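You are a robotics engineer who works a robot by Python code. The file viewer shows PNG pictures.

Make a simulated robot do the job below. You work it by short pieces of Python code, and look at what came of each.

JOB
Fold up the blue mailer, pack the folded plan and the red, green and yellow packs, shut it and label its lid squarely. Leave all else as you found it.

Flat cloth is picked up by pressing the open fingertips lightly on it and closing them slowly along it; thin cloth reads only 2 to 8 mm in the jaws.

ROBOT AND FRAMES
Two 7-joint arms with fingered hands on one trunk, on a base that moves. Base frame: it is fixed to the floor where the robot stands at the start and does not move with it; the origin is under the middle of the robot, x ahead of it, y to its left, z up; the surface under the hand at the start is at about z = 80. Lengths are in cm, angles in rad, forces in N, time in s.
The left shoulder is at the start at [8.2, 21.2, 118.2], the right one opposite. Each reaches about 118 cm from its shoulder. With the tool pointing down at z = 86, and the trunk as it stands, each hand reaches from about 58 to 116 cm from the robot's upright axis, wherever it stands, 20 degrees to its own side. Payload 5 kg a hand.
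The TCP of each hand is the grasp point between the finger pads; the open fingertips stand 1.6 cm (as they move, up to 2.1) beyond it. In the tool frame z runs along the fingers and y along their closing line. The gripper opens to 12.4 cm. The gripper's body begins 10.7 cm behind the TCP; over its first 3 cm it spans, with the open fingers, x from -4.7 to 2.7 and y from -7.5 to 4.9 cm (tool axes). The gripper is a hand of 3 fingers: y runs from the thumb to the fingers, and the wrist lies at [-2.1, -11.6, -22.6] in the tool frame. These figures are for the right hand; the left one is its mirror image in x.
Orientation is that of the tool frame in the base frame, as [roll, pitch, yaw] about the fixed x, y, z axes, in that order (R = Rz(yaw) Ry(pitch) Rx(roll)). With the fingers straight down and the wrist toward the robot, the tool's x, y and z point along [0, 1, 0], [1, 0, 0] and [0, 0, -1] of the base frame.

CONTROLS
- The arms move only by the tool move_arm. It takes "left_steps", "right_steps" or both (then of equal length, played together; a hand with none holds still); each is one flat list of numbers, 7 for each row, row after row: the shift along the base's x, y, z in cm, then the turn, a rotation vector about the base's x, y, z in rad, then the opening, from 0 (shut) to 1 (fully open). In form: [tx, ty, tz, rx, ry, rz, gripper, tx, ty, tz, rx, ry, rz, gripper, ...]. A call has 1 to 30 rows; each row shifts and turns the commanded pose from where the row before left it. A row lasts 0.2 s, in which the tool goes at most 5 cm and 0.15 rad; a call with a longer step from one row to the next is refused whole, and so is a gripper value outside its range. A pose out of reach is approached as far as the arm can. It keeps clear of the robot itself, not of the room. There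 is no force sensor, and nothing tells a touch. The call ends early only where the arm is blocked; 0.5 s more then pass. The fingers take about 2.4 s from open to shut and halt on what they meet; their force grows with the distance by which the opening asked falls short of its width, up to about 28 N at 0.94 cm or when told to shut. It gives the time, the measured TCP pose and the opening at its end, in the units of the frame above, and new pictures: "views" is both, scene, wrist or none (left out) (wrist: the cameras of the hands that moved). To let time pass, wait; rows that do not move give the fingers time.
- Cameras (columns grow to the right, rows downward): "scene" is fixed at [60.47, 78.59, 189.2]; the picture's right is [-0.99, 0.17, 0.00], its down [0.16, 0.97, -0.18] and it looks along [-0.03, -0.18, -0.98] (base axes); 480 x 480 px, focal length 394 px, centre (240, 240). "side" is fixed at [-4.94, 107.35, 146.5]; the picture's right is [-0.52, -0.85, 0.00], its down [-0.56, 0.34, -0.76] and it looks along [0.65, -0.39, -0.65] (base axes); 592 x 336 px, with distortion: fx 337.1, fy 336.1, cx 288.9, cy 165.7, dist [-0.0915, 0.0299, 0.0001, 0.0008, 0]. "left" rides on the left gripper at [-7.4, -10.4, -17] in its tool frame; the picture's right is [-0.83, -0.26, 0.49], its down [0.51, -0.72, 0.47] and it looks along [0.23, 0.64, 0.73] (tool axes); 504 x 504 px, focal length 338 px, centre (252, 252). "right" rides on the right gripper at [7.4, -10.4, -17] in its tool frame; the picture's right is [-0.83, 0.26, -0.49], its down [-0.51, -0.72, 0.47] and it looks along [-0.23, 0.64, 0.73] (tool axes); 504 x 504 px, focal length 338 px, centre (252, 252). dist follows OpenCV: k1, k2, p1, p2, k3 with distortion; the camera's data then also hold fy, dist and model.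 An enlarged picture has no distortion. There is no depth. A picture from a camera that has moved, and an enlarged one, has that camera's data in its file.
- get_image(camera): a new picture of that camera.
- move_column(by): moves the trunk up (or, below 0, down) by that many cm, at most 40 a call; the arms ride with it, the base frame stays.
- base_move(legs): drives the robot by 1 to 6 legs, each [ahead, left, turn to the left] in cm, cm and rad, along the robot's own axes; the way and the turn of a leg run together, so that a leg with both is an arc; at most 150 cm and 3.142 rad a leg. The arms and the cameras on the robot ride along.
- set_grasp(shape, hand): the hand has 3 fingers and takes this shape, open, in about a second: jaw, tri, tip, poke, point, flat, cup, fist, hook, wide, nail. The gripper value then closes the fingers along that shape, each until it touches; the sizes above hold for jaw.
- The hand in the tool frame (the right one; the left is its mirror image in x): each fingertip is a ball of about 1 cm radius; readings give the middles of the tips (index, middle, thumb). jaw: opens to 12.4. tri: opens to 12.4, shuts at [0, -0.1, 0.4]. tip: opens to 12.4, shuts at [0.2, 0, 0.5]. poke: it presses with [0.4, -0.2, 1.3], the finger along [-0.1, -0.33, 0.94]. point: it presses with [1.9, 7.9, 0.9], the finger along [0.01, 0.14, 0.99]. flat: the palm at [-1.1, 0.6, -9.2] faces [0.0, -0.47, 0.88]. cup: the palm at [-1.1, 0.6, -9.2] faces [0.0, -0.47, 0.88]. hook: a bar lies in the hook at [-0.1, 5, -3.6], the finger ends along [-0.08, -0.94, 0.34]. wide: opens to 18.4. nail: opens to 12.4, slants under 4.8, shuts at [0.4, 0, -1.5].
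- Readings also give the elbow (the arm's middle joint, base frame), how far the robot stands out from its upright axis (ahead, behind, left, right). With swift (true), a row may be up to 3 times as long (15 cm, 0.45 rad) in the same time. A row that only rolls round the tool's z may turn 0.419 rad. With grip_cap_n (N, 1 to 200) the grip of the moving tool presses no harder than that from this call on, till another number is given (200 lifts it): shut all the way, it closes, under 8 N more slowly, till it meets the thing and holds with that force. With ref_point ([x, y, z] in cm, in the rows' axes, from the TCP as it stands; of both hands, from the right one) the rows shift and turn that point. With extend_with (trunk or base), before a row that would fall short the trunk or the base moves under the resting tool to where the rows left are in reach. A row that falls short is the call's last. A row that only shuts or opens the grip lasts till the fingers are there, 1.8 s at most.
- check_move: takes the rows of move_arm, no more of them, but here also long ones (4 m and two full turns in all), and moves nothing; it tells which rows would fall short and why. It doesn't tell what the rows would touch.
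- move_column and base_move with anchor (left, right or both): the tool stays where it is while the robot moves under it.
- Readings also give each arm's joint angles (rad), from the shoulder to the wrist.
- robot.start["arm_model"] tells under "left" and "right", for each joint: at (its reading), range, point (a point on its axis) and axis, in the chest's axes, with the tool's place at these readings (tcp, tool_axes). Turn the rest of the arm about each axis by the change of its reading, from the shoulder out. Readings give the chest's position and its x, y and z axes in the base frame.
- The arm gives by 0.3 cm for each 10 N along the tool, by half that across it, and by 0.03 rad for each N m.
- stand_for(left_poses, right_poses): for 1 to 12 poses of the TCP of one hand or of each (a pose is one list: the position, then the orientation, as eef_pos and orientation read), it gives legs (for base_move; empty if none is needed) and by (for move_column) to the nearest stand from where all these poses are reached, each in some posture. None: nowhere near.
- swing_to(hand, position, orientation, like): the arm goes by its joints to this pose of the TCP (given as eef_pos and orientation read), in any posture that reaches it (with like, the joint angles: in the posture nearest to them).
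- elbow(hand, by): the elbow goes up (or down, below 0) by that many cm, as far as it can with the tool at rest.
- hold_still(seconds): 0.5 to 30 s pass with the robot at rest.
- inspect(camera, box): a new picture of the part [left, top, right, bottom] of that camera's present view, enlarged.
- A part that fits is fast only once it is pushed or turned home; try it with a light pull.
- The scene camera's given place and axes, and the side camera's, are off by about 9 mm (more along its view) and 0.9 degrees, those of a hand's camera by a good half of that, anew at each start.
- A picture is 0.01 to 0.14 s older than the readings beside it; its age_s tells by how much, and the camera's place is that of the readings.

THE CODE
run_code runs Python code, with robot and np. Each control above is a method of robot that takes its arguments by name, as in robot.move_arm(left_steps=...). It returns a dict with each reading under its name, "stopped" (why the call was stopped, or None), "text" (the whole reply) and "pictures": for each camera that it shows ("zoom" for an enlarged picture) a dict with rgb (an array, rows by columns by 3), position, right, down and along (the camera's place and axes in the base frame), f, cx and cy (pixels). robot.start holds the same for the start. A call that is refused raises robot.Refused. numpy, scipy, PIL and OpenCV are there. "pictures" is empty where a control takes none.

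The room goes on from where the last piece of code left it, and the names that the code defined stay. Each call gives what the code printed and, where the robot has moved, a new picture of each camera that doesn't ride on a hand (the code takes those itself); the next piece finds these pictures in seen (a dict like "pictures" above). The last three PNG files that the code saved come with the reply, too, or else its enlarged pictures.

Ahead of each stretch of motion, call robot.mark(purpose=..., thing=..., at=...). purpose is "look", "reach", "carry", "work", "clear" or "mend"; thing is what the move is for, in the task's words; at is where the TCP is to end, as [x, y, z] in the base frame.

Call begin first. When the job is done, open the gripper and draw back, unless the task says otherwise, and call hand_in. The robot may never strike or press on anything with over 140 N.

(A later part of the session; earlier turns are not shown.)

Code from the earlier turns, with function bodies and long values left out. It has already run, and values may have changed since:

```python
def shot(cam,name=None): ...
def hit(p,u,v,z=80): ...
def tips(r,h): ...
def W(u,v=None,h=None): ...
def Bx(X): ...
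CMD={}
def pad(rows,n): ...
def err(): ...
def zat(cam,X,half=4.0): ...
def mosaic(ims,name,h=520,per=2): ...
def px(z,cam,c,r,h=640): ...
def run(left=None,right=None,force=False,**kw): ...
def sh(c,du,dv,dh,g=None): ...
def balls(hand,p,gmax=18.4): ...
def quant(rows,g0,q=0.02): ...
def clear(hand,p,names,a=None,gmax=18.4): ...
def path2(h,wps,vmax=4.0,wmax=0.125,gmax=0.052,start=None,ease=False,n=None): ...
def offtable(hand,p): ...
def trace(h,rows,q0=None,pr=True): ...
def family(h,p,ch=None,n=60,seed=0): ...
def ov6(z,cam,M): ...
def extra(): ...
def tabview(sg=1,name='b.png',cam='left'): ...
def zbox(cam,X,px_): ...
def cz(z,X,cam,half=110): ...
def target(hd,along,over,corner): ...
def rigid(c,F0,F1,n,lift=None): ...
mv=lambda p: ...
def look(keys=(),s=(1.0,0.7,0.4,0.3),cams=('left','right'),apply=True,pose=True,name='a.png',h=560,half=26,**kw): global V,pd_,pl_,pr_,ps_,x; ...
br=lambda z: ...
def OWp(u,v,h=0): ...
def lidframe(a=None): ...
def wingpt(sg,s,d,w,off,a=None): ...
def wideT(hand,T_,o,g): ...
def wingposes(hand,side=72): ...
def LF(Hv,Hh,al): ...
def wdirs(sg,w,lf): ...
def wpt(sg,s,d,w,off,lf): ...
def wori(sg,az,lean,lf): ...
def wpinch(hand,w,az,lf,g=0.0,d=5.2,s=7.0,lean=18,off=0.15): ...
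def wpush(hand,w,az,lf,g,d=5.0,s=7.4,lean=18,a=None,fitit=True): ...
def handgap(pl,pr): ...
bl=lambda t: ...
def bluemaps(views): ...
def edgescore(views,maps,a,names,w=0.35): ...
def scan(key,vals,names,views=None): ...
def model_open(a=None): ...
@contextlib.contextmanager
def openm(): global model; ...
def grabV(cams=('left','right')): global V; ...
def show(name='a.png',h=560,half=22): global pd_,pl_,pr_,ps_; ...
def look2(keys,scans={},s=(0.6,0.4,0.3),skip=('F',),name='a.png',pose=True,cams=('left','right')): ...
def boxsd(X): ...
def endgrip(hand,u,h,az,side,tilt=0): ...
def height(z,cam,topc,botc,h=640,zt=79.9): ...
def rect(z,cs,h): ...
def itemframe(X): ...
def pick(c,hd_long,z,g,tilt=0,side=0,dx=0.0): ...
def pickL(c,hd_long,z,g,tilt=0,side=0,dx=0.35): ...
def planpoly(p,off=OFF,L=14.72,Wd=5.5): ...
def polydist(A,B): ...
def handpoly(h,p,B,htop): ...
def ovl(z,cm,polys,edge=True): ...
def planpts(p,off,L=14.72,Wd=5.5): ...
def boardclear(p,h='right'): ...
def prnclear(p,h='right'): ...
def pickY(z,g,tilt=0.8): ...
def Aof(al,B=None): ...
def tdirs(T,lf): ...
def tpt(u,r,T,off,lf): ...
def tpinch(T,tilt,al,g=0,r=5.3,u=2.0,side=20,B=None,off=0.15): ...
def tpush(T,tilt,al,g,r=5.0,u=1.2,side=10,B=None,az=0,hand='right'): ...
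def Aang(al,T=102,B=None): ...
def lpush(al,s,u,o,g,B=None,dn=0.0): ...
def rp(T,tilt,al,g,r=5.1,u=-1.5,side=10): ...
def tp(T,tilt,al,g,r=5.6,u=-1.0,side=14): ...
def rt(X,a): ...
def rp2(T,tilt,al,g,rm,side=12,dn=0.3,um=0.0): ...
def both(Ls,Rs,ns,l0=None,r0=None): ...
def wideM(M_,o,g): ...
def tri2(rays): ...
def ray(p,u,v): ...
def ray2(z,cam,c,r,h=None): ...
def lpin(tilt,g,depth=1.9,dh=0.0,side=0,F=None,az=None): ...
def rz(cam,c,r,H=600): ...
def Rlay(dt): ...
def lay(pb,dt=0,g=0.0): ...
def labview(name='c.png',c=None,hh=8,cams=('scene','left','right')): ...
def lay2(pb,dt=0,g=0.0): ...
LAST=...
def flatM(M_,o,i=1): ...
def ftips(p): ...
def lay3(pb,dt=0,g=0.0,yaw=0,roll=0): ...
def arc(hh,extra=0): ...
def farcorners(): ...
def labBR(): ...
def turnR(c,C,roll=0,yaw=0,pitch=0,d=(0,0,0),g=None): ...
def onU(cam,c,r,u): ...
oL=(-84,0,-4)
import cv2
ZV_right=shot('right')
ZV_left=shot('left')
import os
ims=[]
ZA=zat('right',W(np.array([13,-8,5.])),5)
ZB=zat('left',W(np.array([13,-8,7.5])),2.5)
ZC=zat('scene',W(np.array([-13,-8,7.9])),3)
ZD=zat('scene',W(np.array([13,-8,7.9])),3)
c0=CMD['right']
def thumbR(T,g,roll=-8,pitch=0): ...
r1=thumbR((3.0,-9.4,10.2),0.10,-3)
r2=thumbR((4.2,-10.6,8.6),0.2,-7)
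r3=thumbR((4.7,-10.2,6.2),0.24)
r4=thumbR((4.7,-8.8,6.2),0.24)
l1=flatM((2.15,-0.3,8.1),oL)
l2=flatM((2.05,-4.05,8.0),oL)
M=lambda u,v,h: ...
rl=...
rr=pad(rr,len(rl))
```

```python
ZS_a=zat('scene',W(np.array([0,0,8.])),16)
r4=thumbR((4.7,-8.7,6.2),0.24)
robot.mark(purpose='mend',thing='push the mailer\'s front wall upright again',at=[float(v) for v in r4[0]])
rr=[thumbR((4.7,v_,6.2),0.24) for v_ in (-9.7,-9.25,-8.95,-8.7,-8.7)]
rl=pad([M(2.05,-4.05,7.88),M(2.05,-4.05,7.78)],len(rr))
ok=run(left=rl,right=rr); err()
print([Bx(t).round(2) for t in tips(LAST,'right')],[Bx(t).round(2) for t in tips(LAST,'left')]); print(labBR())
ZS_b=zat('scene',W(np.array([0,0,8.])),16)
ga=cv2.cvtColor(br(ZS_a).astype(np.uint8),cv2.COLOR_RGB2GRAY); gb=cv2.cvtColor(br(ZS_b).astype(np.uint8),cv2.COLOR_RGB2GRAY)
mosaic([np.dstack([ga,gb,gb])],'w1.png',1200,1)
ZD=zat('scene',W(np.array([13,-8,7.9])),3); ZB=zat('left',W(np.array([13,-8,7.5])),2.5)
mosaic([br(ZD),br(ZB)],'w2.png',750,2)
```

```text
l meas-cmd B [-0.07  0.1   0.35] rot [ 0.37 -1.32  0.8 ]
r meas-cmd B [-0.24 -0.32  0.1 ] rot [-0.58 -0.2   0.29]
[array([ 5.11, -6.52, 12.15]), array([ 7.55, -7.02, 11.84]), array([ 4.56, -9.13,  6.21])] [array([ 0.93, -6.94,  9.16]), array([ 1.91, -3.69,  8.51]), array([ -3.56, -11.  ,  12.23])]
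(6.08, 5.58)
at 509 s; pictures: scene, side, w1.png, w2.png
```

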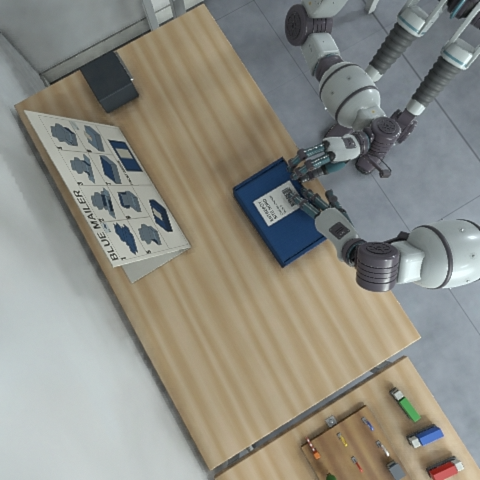

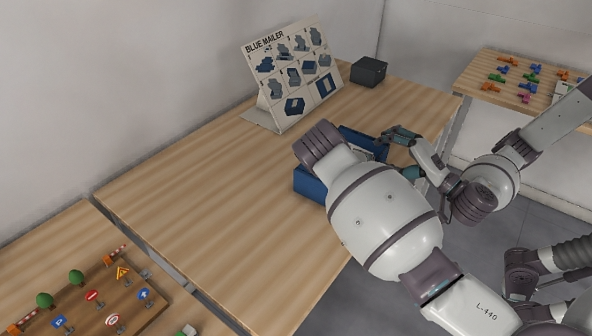

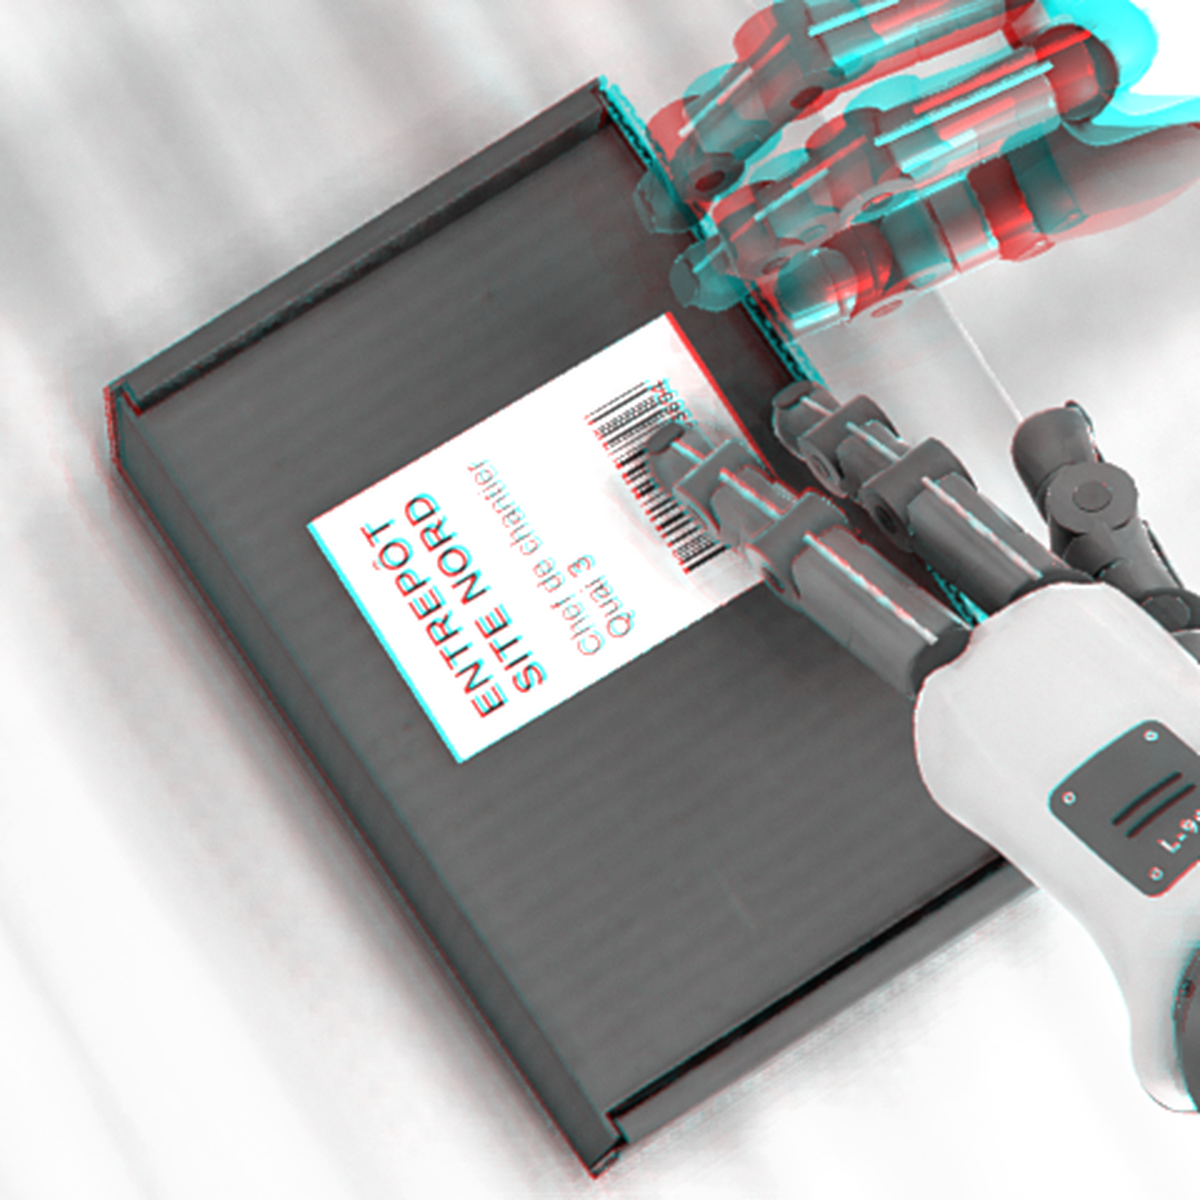

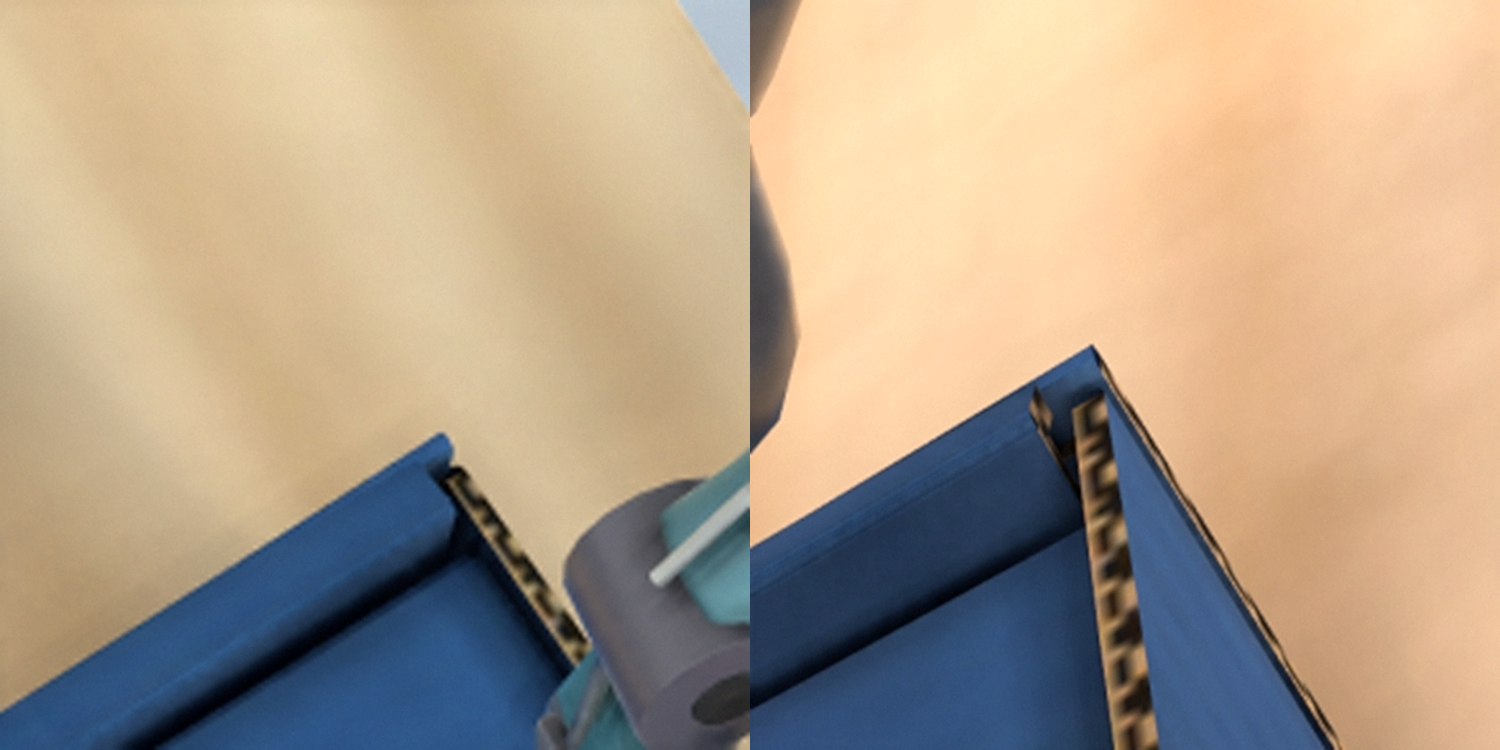

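```python
cR=CMD['right']; cL=CMD['left']
ra=sh(cR,0,-1.6,0.3,0.24); rb=sh(cR,1.5,-4.5,5,0.42)
rc=turnR(sh(cR,7,-9,16,1.0),Bx(sh(cR,7,-9,16)[0]),pitch=-12)
la=sh(cL,0,0,1.8); lb=sh(cL,-3,0,6); lc=sh(cL,-14,-1,15)
rr=quant(path2('right',[ra,rb,rc],n=16,ease=True),cR[2]); rr[-1]=rc
rl=[cL,cL]+path2('left',[la,lb,lc],n=14,ease=True)
for a_,b_ in list(zip(rl,rr))[::2]: print(Bx(a_[0]).round(1),Bx(b_[0]).round(1),round(b_[2],2),handgap(a_,b_)[0],clear('right',b_,['F'])['F'][0],offtable('right',b_)[0])
trace('right',[rb,rc]); trace('left',[lb,lc])
robot.mark(purpose='clear',thing='the shut, labelled mailer',at=[float(v) for v in rc[0]])
ok=run(left=rl,right=rr); err(); print(ok,LAST['stopped'])
ZS_c=zat('scene',W(np.array([0,0,8.])),16)
mosaic([br(ZS_c)],'x0.png',1200,1)
ZL=shot('left'); ZR=shot('right'); ZSd=zat('side',W(np.array([0,0,5.])),18)
mosaic([ZL['rgb'],ZR['rgb'],br(ZSd)],'x1.png',800,2)
```

```text
[-10.8  -7.1   5.5] [ 5.5 -9.7  9.7] 0.24 4.6 0.98 5.6
[-10.8  -7.1   6.4] [  6.4 -11.7  12.5] 0.35 6.5 3.28 7.39
[-11.8  -7.1   9.3] [  7.3 -12.8  15.1] 0.46 8.8 5.21 9.2
[-14.1  -7.1  11.8] [  8.3 -13.8  17.4] 0.56 12.3 7.31 10.74
[-16.3  -7.2  14.1] [  9.3 -14.7  19.6] 0.66 15.6 9.38 12.34
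[-18.7  -7.4  16.3] [ 10.3 -15.6  21.6] 0.77 19.1 11.73 14.21
[-21.3  -7.6  18.3] [ 11.3 -16.3  23.4] 0.87 22.8 14.22 16.24
[-24.2  -8.   20.1] [ 12.2 -16.8  25. ] 0.98 26.6 16.82 18.46
[ 0.72  0.29 -1.1   2.11 -1.47 -1.63  1.36] 0.0 [ 46. -42.  -1.]
[ 0.73  0.21 -1.01  2.47 -1.31 -1.74  0.89] 0.001 [ 42. -42.  -1.]
[ 1.39  0.74 -0.83  1.62  1.7  -1.55 -0.98] 0.0 [-39. -46.  24.]
[ 1.5   0.84 -0.76  1.52  1.81 -1.72 -1.07] 0.002 [-42. -47.  29.]
l meas-cmd B [-0.24 -0.09  0.08] rot [-0.03  0.2   0.64]
r meas-cmd B [-0.32 -0.14 -0.  ] rot [-0.22 -0.17  0.19]
True None
at 514 s; pictures: scene, side, x0.png, x1.png
```

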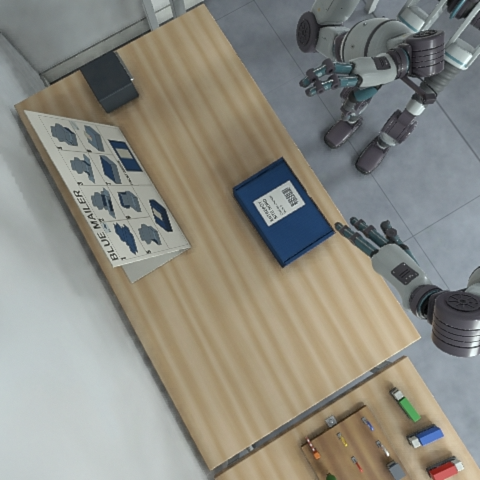

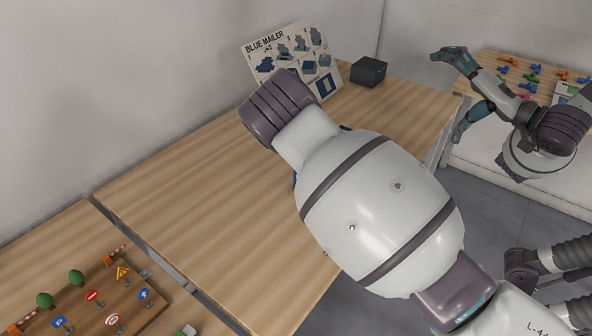

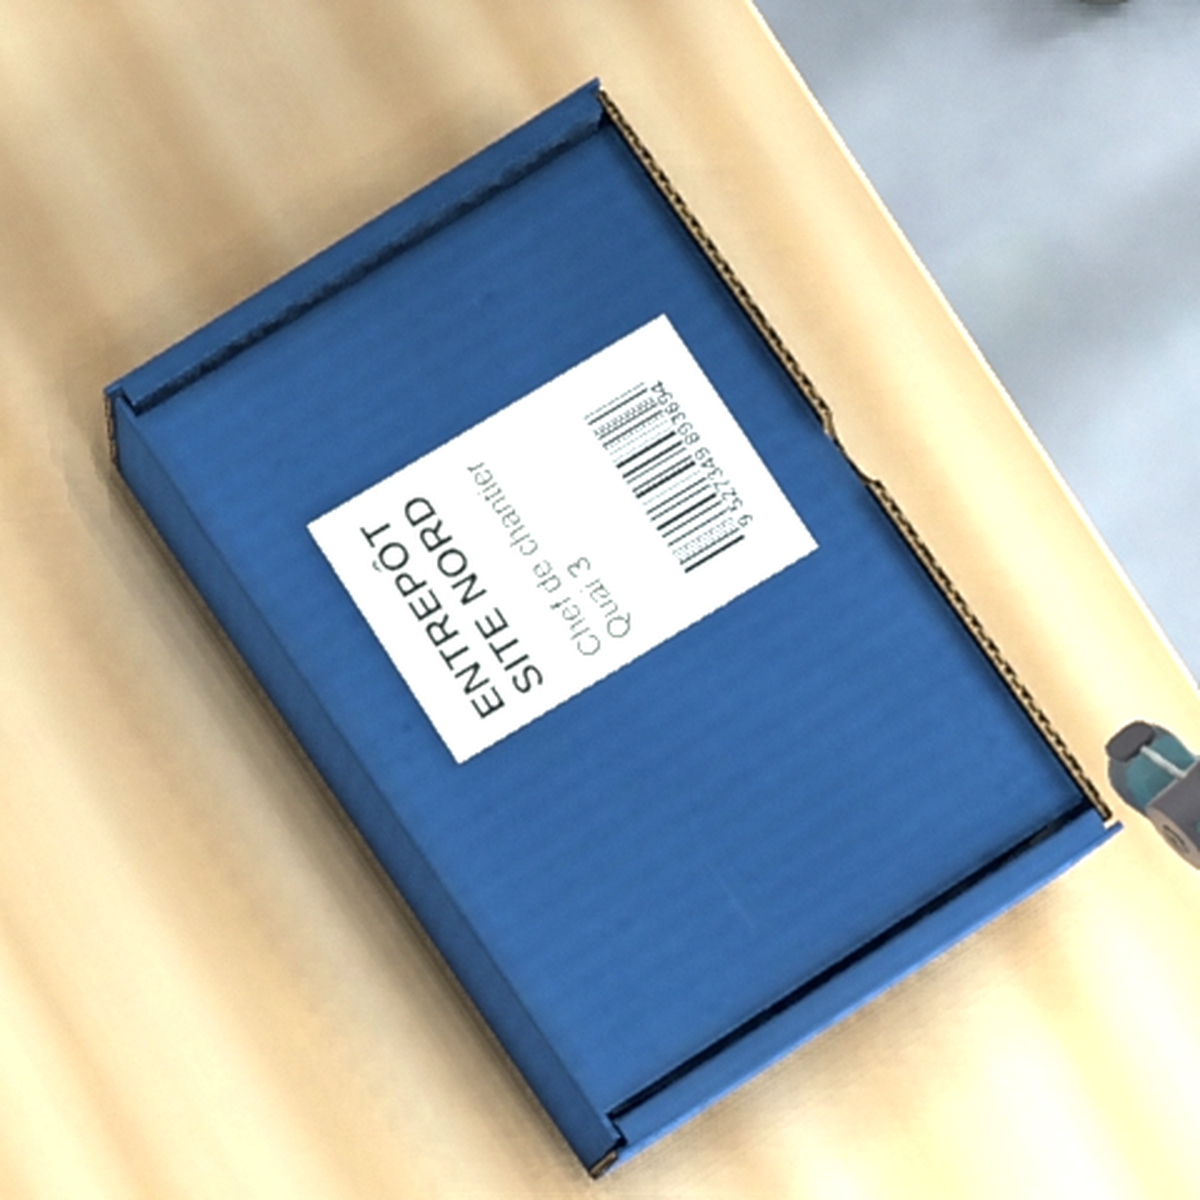

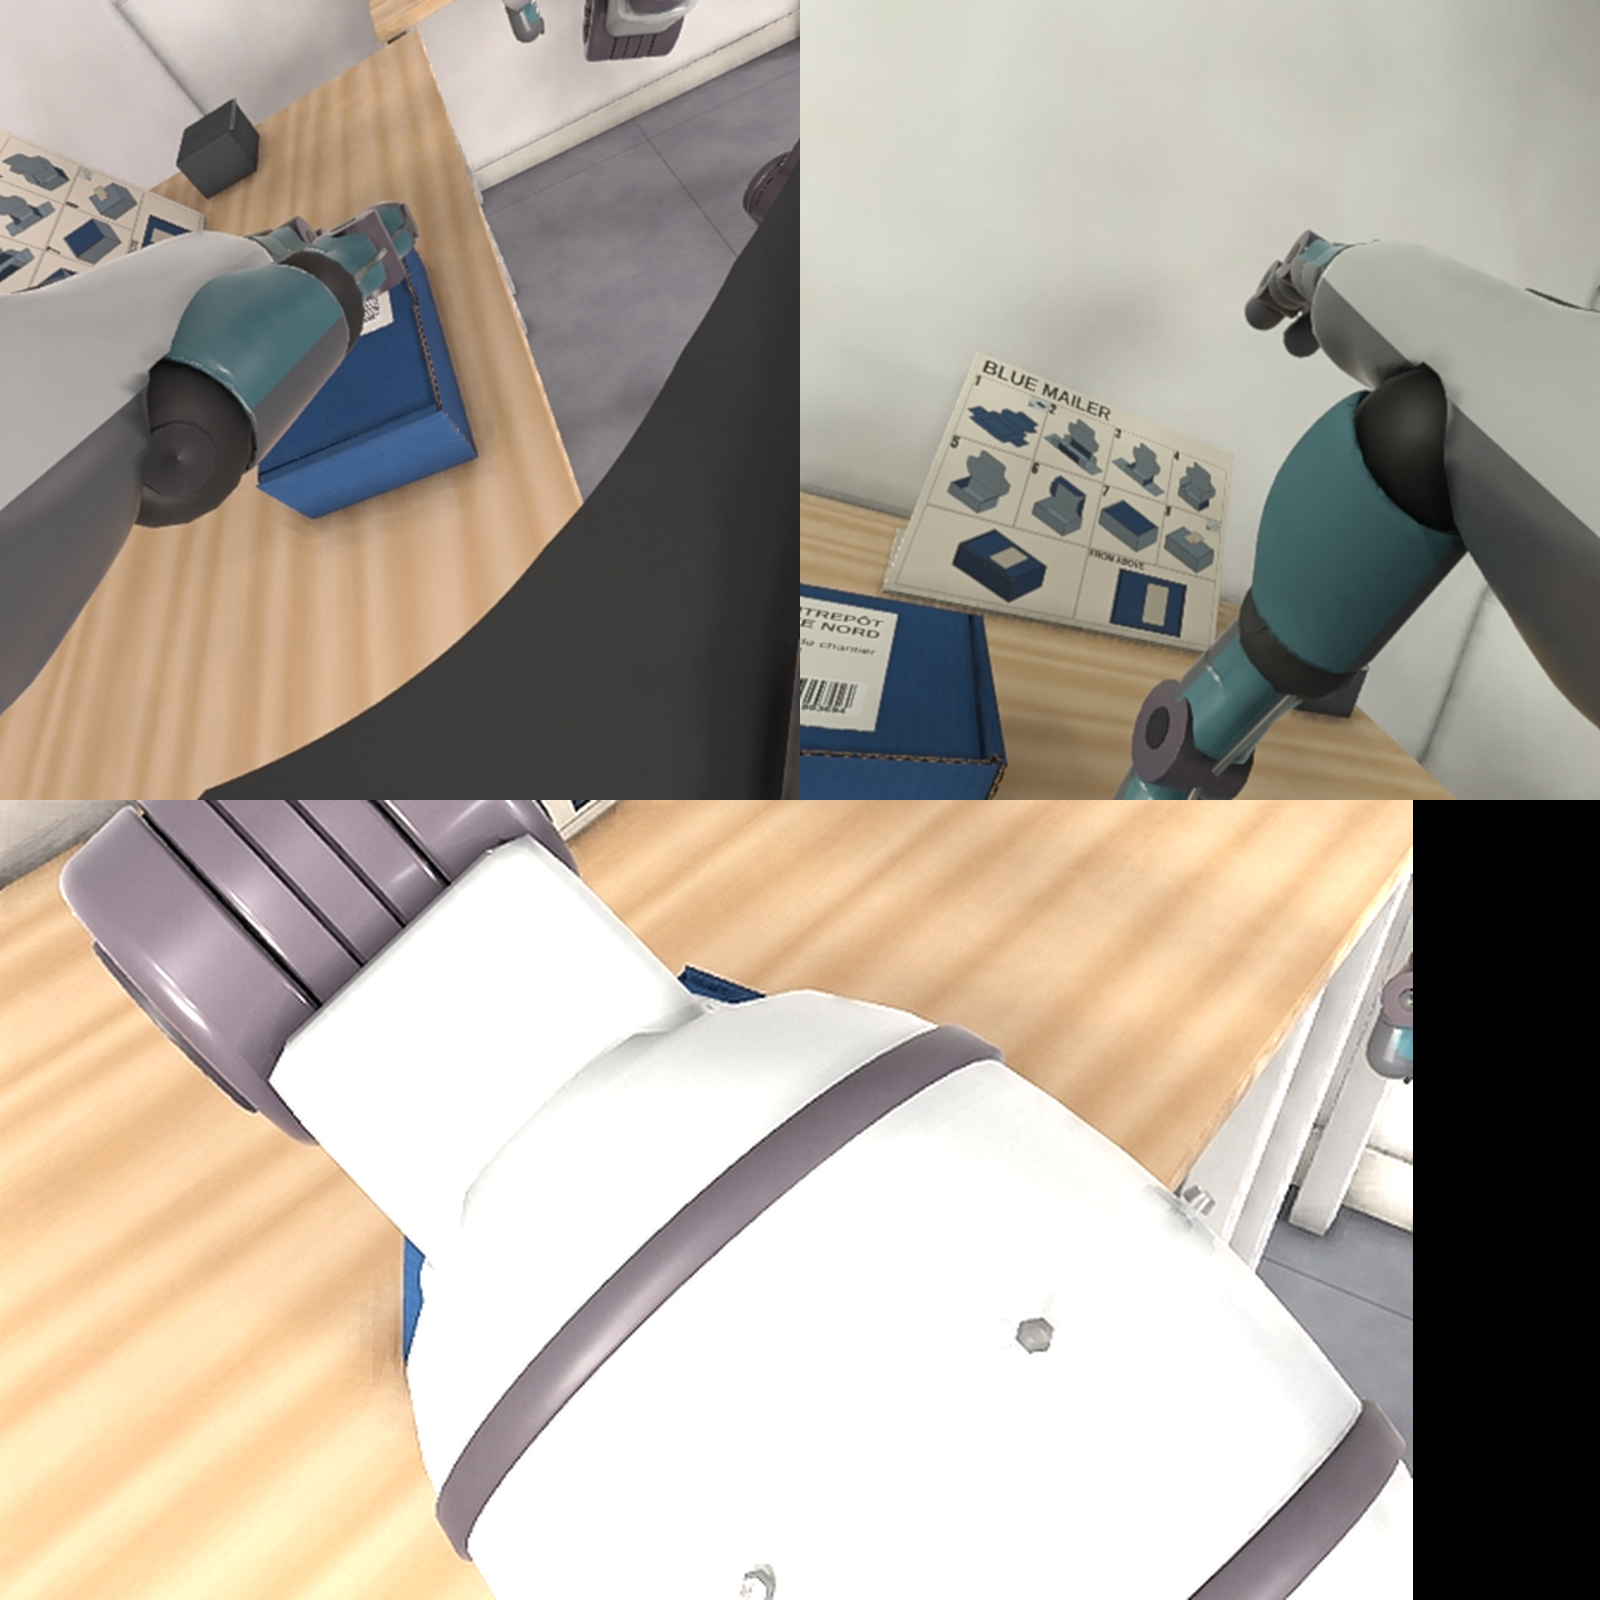

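```python
LAST=robot.hold_still(seconds=4)
Z=zat('scene',W(np.array([0,0,8.])),16); ZV_scene=Z
H=lambda c,r,h: Bx(hit(*px(Z,'scene',c,r,1200),79.9+h))
g=Z['rgb'].astype(float); m=((g[...,0]>100)&(g[...,2]-g[...,0]<40)).astype(np.uint8)
k=Z['rgb'].shape[0]/1200
poly=np.zeros_like(m); cv2.fillPoly(poly,[(np.array([[270,520],[675,280],[850,555],[450,800]])*k).astype(np.int32)],1)
m=cv2.morphologyEx(m*poly,cv2.MORPH_CLOSE,np.ones((7,7),np.uint8))
cn=max(cv2.findContours(m,cv2.RETR_EXTERNAL,cv2.CHAIN_APPROX_NONE)[0],key=len)[:,0,:]
pts=np.array([H((x_+.5)/k,(y_+.5)/k,7.87)[:2] for x_,y_ in cn]).astype(np.float32)
print('label rect',cv2.minAreaRect(pts))
fl,fr=H(1110,820,7.9),H(603,92,7.9); print('front wall',fl.round(2),fr.round(2),np.degrees(np.arctan2(*(fr-fl)[[1,0]])).round(2))
sb,sf=H(107,388,8),H(598,79,8); print('right side',sb.round(2),sf.round(2),np.degrees(np.arctan2(*(sb-sf)[[1,0]])).round(2)-90)
lb_,lf_=H(598,1178,8),H(1123,826,8); print('left side',lb_.round(2),lf_.round(2))
ZV_right=zat('right',W(np.array([7,0,8.])),7); ZV_left=zat('left',W(np.array([-1,-5,8.])),4)
mosaic([br(ZV_right),br(ZV_left)],'y0.png',800,2)
s0=robot.start['pictures']['scene']['rgb']; s1=shot('scene')['rgb']; t0=robot.start['pictures']['side']['rgb']; t1=shot('side')['rgb']
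mosaic([s0,s1],'y1.png',860,2); mosaic([t0,t1],'y2.png',520,2)
print({k_:v for k_,v in LAST.items() if 'open' in k_ or 'grip' in k_})
```

```text
label rect ((2.1554203033447266, -0.10703372955322266), (11.394906997680664, 7.682015895843506), 87.86747741699219)
front wall [-12.27  -7.81   7.9 ] [11.88 -8.08  7.9 ] -0.63
right side [12.39  7.84  8.  ] [12.24 -8.15  8.  ] -0.519999999999996
left side [-12.63   8.87   8.  ] [-12.59  -7.98   8.  ]
{}
at 518 s; pictures: scene, side, y0.png, y1.png, y2.png
```

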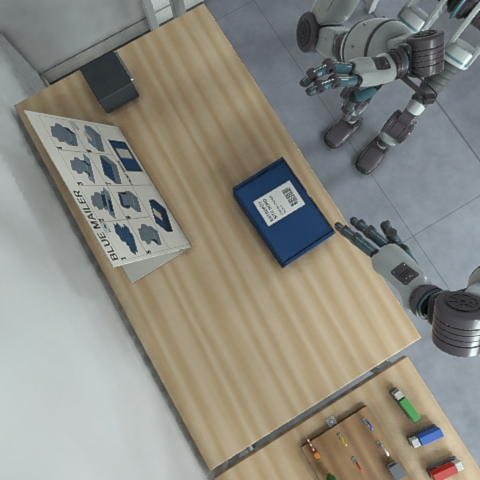

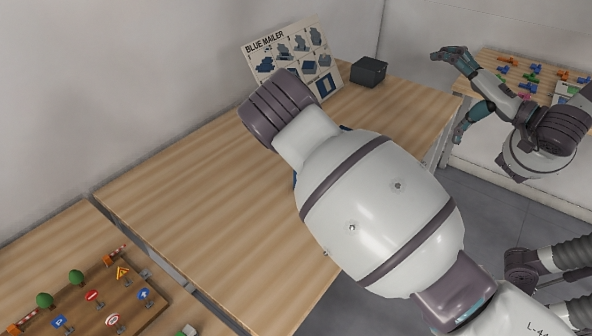

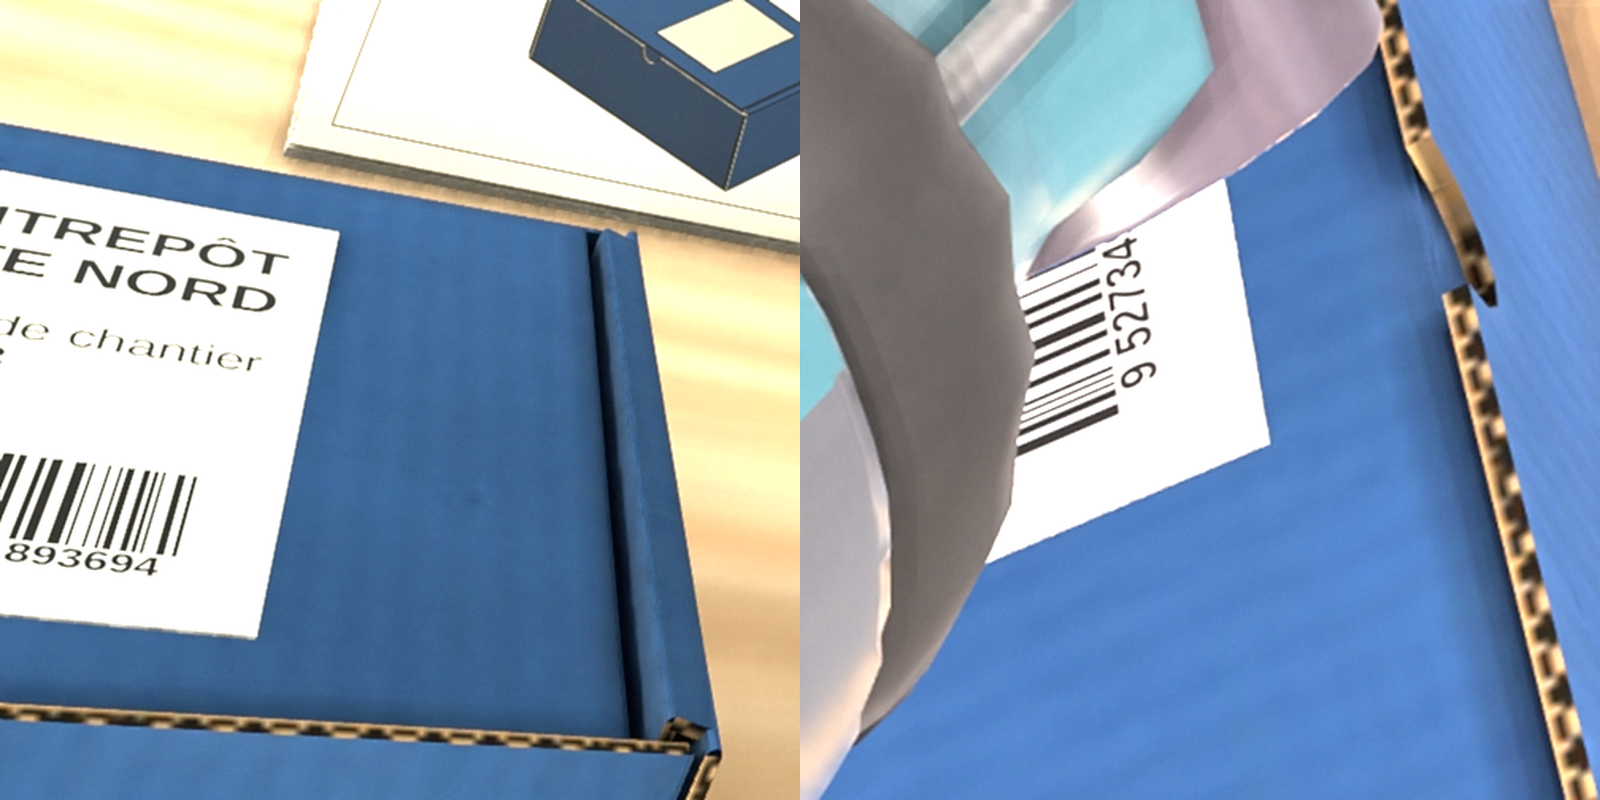

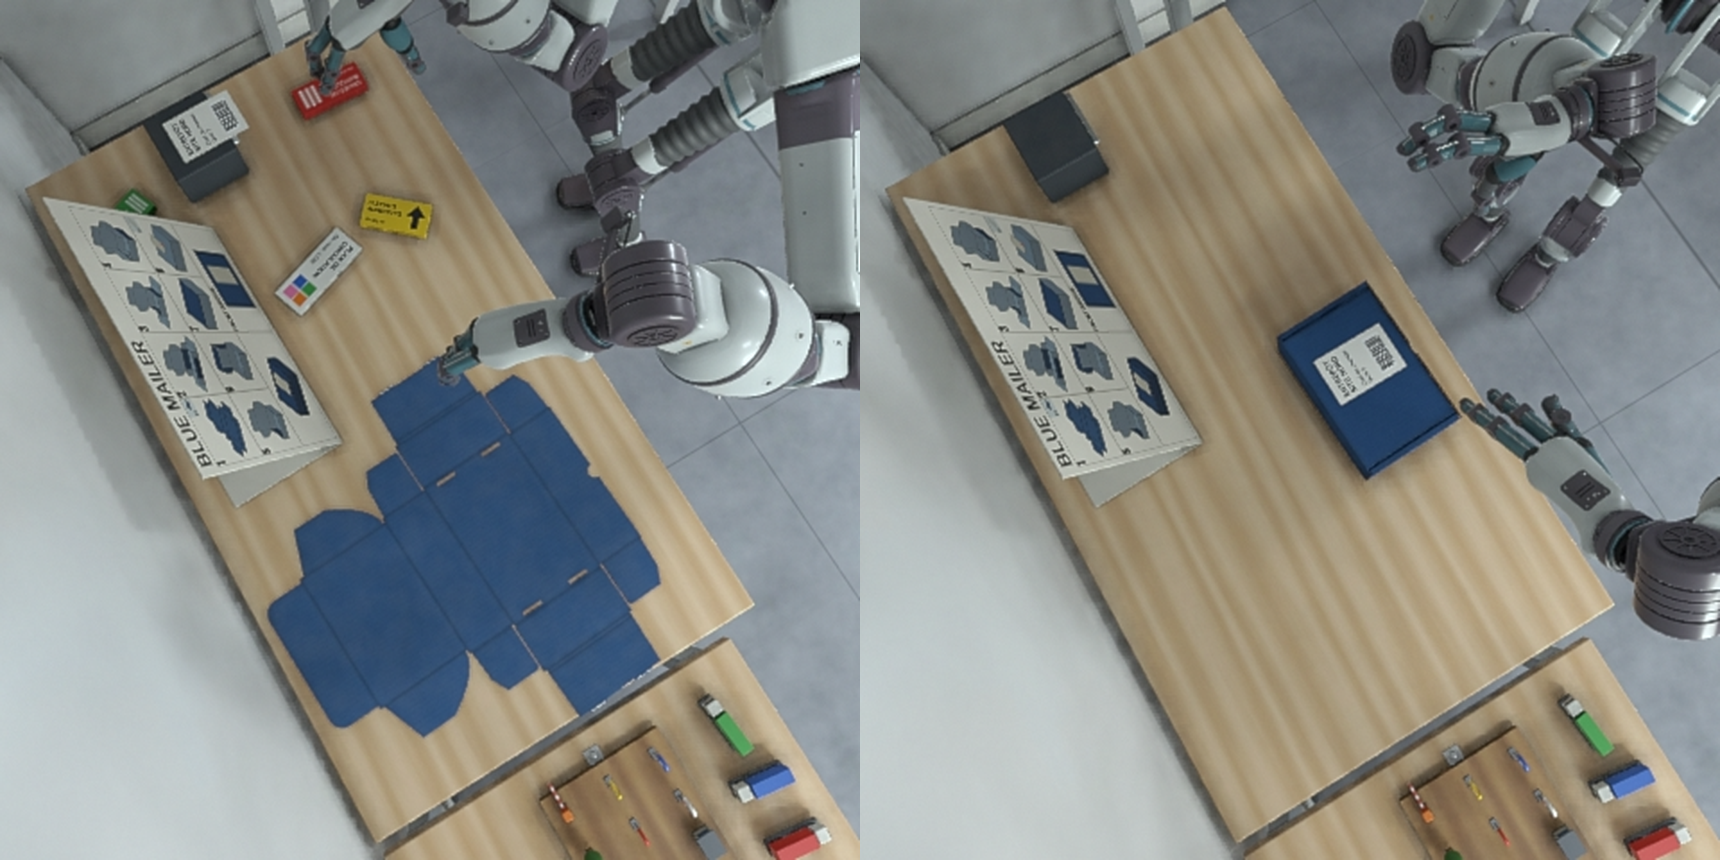

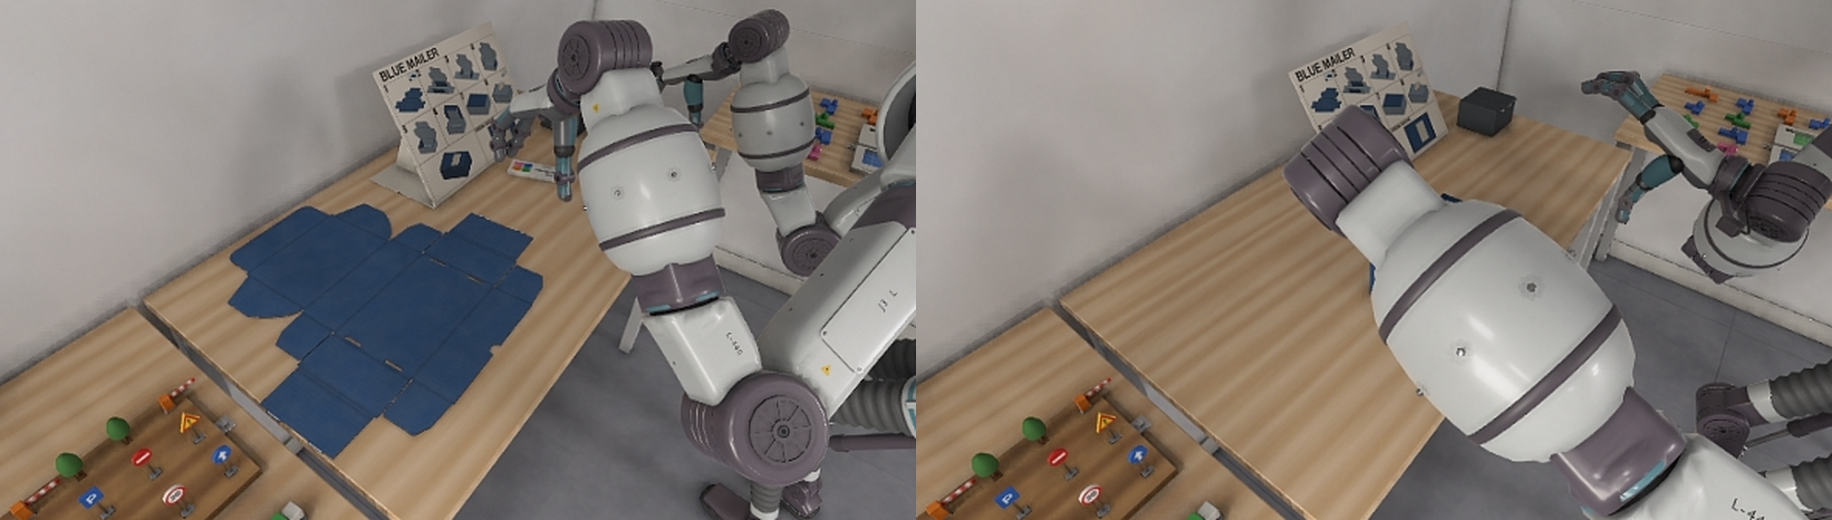

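Request:
hand_in()

```text
Handed in.
```

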